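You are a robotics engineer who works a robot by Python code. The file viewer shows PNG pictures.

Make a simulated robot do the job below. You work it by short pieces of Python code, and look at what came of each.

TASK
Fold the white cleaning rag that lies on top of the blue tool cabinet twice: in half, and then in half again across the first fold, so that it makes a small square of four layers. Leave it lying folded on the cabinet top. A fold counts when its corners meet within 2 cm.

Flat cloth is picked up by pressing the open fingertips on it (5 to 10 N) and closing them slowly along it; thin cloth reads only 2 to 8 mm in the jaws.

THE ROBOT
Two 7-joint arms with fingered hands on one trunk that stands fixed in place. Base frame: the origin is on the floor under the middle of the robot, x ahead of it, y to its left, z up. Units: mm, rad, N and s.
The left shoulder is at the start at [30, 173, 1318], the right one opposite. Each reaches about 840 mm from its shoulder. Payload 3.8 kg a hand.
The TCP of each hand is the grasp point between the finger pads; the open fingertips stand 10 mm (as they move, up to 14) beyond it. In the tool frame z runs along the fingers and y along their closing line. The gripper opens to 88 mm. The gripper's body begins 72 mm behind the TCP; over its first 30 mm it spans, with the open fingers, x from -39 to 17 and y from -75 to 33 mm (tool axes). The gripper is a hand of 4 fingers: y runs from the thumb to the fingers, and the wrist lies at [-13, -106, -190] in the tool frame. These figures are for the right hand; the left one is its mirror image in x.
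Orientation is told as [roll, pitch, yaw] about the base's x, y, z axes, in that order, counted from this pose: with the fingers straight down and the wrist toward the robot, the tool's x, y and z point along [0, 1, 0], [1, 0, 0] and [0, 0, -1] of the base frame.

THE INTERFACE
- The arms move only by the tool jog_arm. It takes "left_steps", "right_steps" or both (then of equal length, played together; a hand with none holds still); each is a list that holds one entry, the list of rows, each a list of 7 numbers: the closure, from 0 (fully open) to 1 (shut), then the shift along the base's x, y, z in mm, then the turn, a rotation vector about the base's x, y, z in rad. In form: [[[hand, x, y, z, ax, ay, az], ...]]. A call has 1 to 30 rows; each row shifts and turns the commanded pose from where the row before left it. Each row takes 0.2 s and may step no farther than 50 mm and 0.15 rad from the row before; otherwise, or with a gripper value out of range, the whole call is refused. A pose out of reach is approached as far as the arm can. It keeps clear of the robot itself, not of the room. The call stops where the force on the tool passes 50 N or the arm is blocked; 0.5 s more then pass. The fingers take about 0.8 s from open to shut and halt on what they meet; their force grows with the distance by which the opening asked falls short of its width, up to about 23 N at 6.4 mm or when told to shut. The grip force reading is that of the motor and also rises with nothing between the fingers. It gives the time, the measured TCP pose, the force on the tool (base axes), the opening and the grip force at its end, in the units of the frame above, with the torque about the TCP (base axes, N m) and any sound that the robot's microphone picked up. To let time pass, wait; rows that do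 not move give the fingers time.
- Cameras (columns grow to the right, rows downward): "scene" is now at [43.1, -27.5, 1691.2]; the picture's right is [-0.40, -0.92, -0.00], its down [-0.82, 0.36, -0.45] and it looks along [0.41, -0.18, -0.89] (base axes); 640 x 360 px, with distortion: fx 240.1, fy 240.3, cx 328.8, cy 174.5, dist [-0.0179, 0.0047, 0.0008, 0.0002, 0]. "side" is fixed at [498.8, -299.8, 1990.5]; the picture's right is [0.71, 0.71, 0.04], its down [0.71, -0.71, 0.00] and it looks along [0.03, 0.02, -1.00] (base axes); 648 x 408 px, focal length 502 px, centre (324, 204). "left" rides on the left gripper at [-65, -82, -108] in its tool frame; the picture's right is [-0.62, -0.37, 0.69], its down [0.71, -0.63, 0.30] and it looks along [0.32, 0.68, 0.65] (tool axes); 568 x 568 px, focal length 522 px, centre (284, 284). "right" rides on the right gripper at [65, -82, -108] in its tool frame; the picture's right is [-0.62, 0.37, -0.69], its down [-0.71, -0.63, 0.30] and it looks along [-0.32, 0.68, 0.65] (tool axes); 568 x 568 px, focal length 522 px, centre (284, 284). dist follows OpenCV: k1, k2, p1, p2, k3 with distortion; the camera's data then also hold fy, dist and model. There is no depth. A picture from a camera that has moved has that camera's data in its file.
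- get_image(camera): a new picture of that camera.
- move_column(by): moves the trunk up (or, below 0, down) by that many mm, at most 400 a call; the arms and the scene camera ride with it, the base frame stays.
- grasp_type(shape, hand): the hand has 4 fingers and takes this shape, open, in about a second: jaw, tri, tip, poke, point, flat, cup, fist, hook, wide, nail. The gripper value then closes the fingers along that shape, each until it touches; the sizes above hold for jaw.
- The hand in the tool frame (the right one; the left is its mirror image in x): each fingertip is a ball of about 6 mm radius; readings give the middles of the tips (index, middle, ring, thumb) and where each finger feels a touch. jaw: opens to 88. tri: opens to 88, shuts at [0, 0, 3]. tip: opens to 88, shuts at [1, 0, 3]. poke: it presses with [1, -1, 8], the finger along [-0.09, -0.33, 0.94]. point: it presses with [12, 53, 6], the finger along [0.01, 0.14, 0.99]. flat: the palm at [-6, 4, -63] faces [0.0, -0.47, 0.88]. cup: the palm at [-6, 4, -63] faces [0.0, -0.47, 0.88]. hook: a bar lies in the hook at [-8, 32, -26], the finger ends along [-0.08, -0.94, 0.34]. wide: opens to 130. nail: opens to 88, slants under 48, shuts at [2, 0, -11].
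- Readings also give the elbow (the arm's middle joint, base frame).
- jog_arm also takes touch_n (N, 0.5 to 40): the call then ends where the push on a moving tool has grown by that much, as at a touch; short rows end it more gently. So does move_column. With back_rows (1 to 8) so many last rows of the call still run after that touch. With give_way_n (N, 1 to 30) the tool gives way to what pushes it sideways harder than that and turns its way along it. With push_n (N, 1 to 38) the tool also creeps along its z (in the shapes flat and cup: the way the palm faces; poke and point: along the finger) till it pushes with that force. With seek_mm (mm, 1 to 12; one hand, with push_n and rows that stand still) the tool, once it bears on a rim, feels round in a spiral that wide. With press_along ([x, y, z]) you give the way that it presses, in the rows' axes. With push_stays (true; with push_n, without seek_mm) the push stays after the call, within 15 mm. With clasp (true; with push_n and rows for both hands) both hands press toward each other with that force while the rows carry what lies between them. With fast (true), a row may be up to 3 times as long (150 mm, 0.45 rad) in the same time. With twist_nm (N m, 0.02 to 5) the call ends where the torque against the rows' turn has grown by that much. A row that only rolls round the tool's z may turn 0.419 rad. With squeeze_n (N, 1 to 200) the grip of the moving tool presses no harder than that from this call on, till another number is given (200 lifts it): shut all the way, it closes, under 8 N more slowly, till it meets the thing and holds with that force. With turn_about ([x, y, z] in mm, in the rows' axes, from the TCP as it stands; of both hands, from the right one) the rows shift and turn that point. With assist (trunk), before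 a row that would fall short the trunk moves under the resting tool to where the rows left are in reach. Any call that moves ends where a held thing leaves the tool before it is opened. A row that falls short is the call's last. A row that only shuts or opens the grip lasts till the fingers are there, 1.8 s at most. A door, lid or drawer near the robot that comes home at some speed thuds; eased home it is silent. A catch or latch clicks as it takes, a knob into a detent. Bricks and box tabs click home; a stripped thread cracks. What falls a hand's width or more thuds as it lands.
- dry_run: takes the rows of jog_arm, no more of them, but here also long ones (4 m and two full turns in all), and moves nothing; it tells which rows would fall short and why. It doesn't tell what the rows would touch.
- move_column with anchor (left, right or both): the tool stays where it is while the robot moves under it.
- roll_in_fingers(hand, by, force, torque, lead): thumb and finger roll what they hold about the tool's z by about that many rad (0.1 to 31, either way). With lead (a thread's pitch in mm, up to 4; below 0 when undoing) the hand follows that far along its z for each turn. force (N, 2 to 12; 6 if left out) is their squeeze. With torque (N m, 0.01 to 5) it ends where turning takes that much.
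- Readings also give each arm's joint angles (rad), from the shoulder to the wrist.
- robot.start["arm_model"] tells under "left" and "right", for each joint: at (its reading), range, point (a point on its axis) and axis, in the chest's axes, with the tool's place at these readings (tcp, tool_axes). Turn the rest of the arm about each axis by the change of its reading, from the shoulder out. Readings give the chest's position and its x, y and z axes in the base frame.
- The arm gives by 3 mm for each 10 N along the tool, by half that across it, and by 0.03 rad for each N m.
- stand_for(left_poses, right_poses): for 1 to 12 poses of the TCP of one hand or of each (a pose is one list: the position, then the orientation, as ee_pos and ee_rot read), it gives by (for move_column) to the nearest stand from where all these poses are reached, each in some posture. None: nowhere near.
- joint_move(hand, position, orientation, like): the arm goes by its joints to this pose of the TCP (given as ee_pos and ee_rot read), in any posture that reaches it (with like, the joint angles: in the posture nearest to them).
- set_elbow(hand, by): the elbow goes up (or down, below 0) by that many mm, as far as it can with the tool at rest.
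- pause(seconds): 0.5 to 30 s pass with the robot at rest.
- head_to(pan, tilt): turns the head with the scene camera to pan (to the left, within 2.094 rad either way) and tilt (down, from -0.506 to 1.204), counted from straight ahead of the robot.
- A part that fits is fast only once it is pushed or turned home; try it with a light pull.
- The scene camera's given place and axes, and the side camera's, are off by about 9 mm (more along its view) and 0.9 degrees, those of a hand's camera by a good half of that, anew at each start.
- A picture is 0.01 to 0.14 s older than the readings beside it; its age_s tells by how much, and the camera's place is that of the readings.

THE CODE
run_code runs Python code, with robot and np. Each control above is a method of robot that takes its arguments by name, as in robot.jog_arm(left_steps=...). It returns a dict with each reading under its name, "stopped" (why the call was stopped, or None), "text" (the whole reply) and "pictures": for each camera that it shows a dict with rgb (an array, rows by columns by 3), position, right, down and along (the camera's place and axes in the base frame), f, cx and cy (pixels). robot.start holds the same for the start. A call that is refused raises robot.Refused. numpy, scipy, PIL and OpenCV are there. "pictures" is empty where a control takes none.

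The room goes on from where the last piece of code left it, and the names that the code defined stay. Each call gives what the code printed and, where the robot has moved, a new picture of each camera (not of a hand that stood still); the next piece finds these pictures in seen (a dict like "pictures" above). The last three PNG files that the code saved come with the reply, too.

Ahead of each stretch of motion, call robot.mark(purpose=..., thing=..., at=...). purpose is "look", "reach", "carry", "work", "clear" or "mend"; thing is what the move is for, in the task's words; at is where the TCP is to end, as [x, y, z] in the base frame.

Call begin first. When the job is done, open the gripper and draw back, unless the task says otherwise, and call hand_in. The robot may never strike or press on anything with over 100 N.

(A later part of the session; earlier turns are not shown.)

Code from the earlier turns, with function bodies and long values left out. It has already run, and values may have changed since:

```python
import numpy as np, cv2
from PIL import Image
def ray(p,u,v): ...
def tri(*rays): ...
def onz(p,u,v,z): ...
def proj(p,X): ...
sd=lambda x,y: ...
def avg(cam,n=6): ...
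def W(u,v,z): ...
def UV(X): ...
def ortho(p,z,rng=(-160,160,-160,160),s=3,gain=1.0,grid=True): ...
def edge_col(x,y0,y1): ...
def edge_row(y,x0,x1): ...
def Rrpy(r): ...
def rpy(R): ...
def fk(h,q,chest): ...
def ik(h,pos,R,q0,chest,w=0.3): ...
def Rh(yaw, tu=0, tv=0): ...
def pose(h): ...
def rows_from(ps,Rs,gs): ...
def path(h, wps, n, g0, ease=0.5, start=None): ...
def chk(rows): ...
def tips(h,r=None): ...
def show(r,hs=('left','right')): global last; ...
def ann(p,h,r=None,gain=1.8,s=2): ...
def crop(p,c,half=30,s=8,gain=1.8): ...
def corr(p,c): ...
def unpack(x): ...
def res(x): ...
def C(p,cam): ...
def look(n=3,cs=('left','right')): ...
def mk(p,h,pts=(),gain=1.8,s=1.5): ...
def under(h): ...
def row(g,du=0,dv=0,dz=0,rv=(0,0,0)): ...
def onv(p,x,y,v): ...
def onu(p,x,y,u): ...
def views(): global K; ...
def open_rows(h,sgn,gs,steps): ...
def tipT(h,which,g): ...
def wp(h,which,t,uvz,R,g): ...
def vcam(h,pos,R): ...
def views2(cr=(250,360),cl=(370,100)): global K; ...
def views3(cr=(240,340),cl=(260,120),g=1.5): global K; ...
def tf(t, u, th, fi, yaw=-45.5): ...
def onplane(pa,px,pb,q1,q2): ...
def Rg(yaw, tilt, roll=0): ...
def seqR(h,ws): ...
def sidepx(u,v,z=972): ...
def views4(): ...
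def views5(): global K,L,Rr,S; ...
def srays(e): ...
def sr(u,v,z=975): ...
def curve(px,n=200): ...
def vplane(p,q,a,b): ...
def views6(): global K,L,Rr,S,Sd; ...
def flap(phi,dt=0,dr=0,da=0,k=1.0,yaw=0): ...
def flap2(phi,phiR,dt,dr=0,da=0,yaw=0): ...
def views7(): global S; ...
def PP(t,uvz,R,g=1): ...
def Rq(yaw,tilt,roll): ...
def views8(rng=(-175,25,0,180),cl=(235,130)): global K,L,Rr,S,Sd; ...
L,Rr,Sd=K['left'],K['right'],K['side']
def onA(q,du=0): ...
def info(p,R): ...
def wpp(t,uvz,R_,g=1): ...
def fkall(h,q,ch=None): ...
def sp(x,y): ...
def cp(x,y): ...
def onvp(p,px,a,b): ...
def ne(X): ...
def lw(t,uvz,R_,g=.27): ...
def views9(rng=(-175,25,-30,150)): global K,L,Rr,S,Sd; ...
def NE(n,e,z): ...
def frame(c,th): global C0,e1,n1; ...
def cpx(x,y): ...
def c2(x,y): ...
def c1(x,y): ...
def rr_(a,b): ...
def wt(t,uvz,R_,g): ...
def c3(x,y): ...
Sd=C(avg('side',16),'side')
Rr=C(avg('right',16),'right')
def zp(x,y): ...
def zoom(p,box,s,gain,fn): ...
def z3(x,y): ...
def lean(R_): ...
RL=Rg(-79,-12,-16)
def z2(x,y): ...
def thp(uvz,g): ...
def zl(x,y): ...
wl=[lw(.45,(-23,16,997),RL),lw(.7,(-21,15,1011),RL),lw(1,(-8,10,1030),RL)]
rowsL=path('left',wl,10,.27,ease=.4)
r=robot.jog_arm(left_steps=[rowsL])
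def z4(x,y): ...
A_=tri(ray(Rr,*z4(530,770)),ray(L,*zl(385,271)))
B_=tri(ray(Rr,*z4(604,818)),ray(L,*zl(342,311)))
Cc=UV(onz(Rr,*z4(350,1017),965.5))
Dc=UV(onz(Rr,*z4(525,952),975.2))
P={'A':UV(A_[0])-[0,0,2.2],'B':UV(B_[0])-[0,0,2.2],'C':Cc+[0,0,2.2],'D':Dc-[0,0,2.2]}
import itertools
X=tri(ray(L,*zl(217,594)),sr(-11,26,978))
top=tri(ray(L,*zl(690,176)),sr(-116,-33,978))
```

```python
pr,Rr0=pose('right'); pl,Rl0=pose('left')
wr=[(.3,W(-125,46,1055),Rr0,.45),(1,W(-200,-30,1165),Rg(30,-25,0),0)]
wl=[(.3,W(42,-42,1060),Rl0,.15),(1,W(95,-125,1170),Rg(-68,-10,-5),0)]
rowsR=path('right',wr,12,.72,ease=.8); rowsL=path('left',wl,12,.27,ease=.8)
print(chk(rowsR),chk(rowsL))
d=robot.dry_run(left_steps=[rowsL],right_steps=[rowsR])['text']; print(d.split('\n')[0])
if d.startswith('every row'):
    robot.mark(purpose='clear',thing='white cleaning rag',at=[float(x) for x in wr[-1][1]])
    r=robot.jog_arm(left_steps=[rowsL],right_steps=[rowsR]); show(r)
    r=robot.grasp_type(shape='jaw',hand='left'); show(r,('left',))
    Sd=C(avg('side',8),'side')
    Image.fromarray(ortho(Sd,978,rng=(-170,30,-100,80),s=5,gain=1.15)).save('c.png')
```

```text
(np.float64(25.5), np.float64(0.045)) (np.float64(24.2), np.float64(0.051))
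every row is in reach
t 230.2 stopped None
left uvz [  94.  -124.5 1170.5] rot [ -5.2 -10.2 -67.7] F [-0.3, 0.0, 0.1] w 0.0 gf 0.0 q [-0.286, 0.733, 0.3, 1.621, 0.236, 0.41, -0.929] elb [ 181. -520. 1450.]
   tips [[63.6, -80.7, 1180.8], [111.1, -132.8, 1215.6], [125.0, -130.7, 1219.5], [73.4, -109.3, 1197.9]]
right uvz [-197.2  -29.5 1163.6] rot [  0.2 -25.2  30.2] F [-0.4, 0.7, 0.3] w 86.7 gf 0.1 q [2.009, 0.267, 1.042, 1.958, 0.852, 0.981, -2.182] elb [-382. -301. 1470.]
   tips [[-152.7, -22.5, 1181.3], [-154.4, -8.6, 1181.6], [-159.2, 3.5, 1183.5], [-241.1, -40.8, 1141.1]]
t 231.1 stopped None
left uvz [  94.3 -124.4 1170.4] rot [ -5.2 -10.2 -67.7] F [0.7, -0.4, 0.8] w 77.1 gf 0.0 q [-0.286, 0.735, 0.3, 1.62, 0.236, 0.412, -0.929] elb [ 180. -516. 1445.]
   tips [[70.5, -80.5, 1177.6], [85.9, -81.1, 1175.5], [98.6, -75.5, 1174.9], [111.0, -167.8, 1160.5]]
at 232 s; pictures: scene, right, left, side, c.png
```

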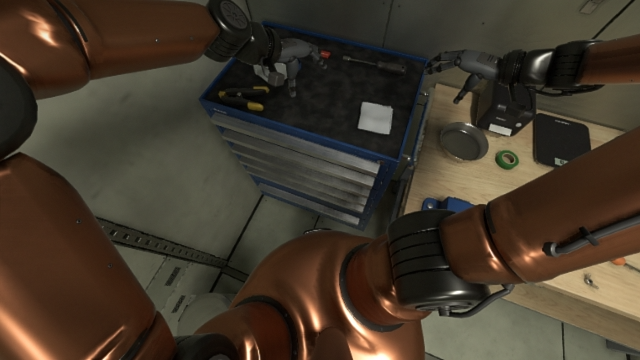

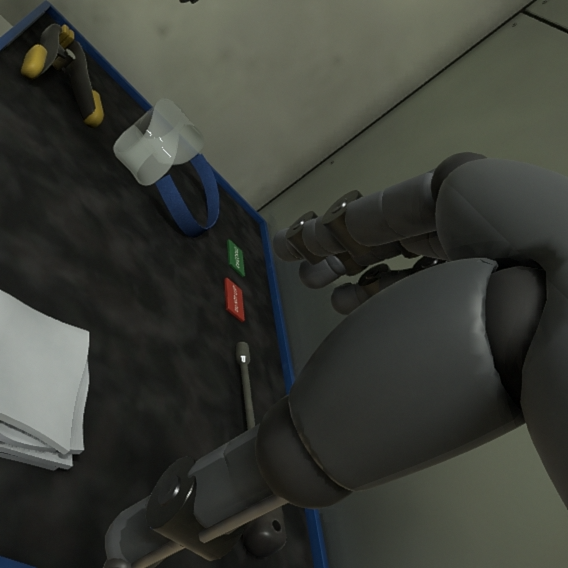

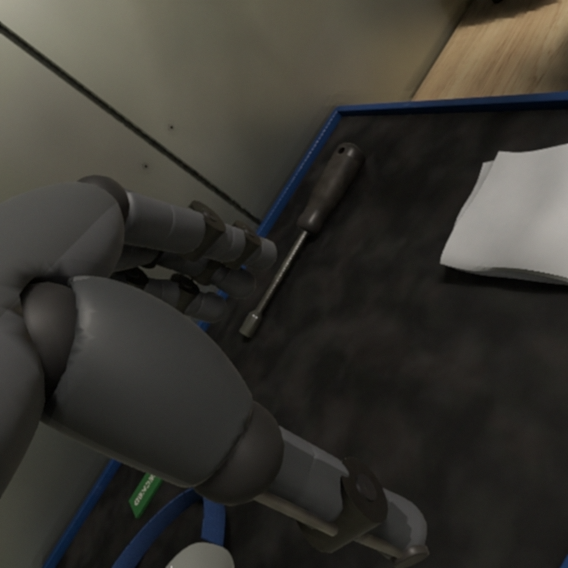

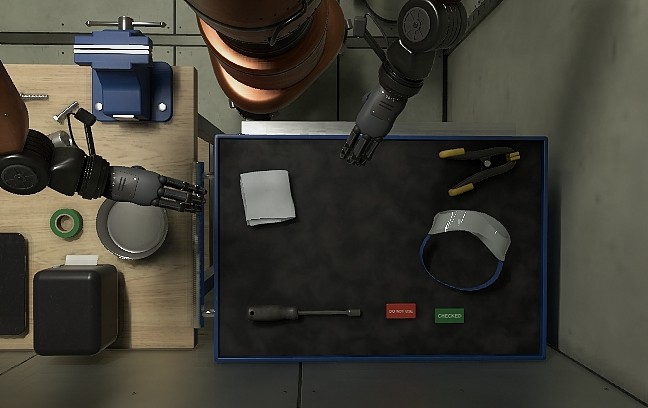

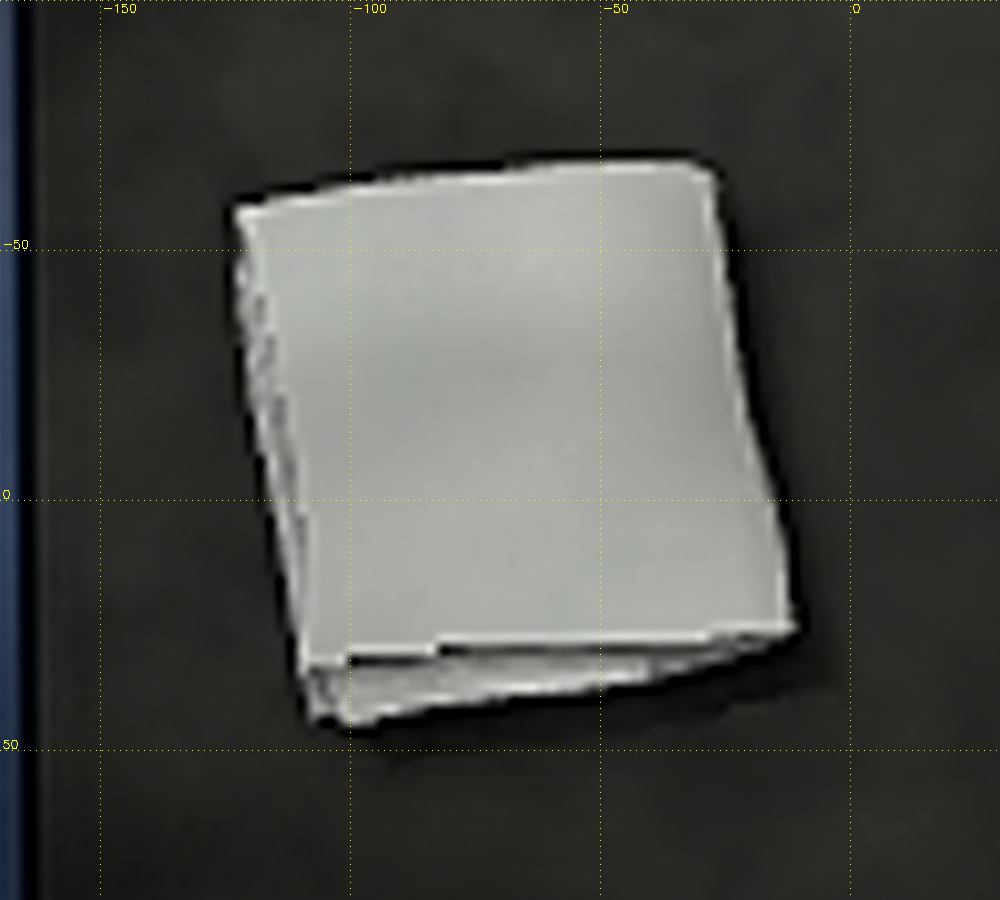

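```python
Ra=C(avg('right',8),'right')
r=robot.pause(seconds=4)
Rb=C(avg('right',8),'right')
def cr(p): return np.array(Image.fromarray(np.clip(p['rgb']*1.4,0,255).astype(np.uint8)).crop((20,410,110,490)).resize((630,560),Image.BICUBIC))
Image.fromarray(np.hstack([cr(Ra),cr(Rb)])).save('a.png')
s0=robot.start['pictures']['side']['rgb']; s1=avg('side',4)['rgb'].astype(np.uint8)
Image.fromarray(np.vstack([np.asarray(s0,np.uint8),s1])).resize((972,1224),Image.BICUBIC).save('b.png')
```

```text
at 240 s; pictures: scene, side, a.png, b.png
```

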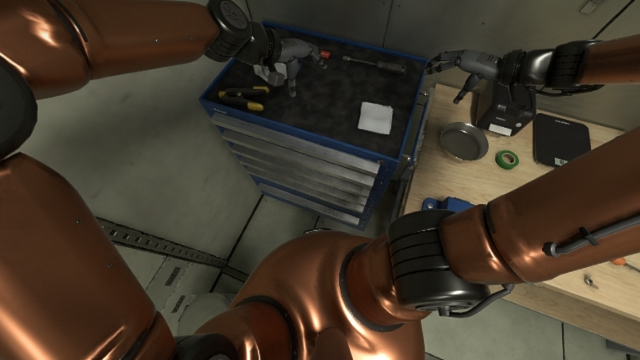

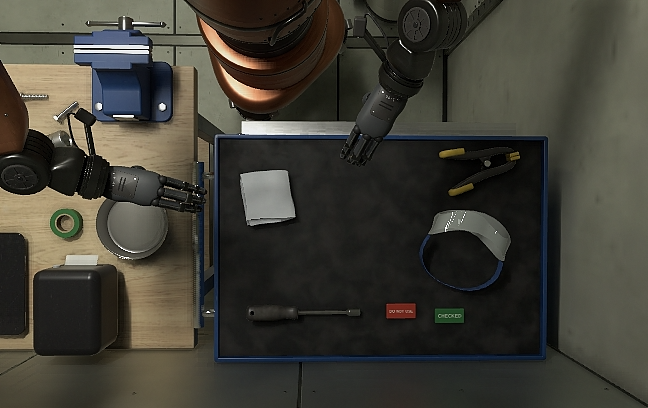

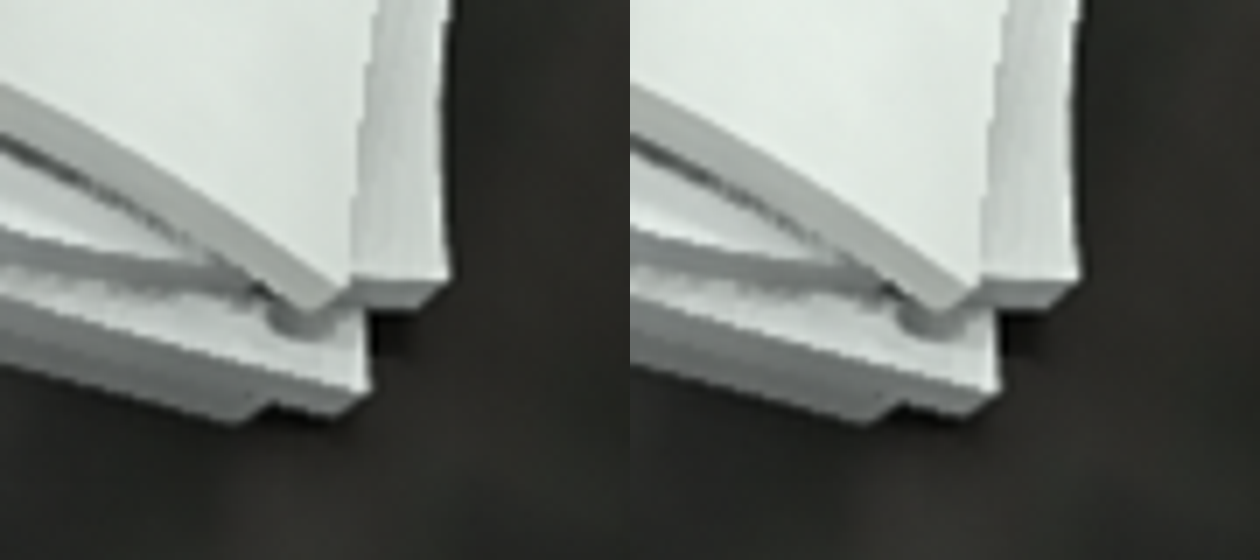

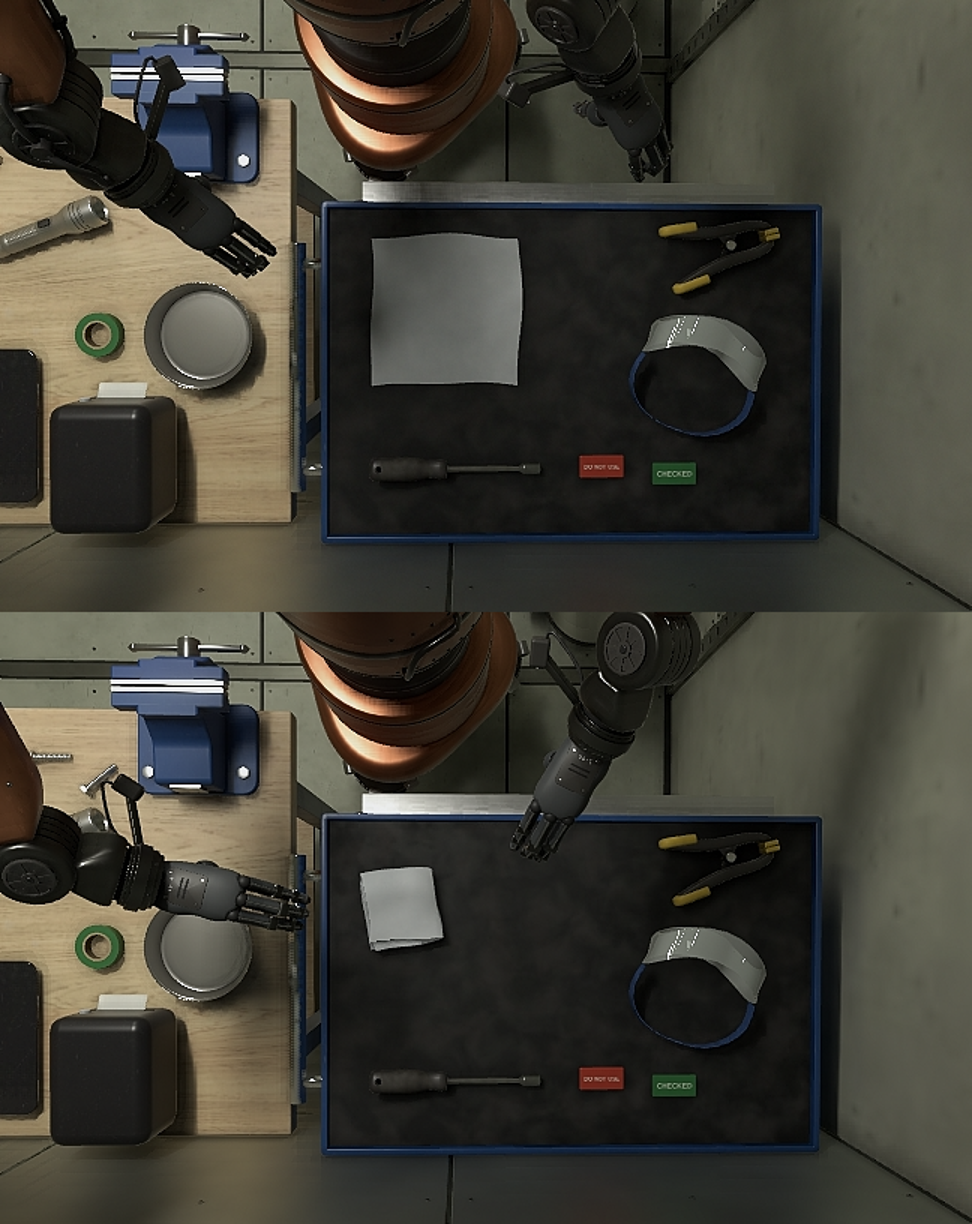

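Request:
hand_in()

```text
Handed in.
```

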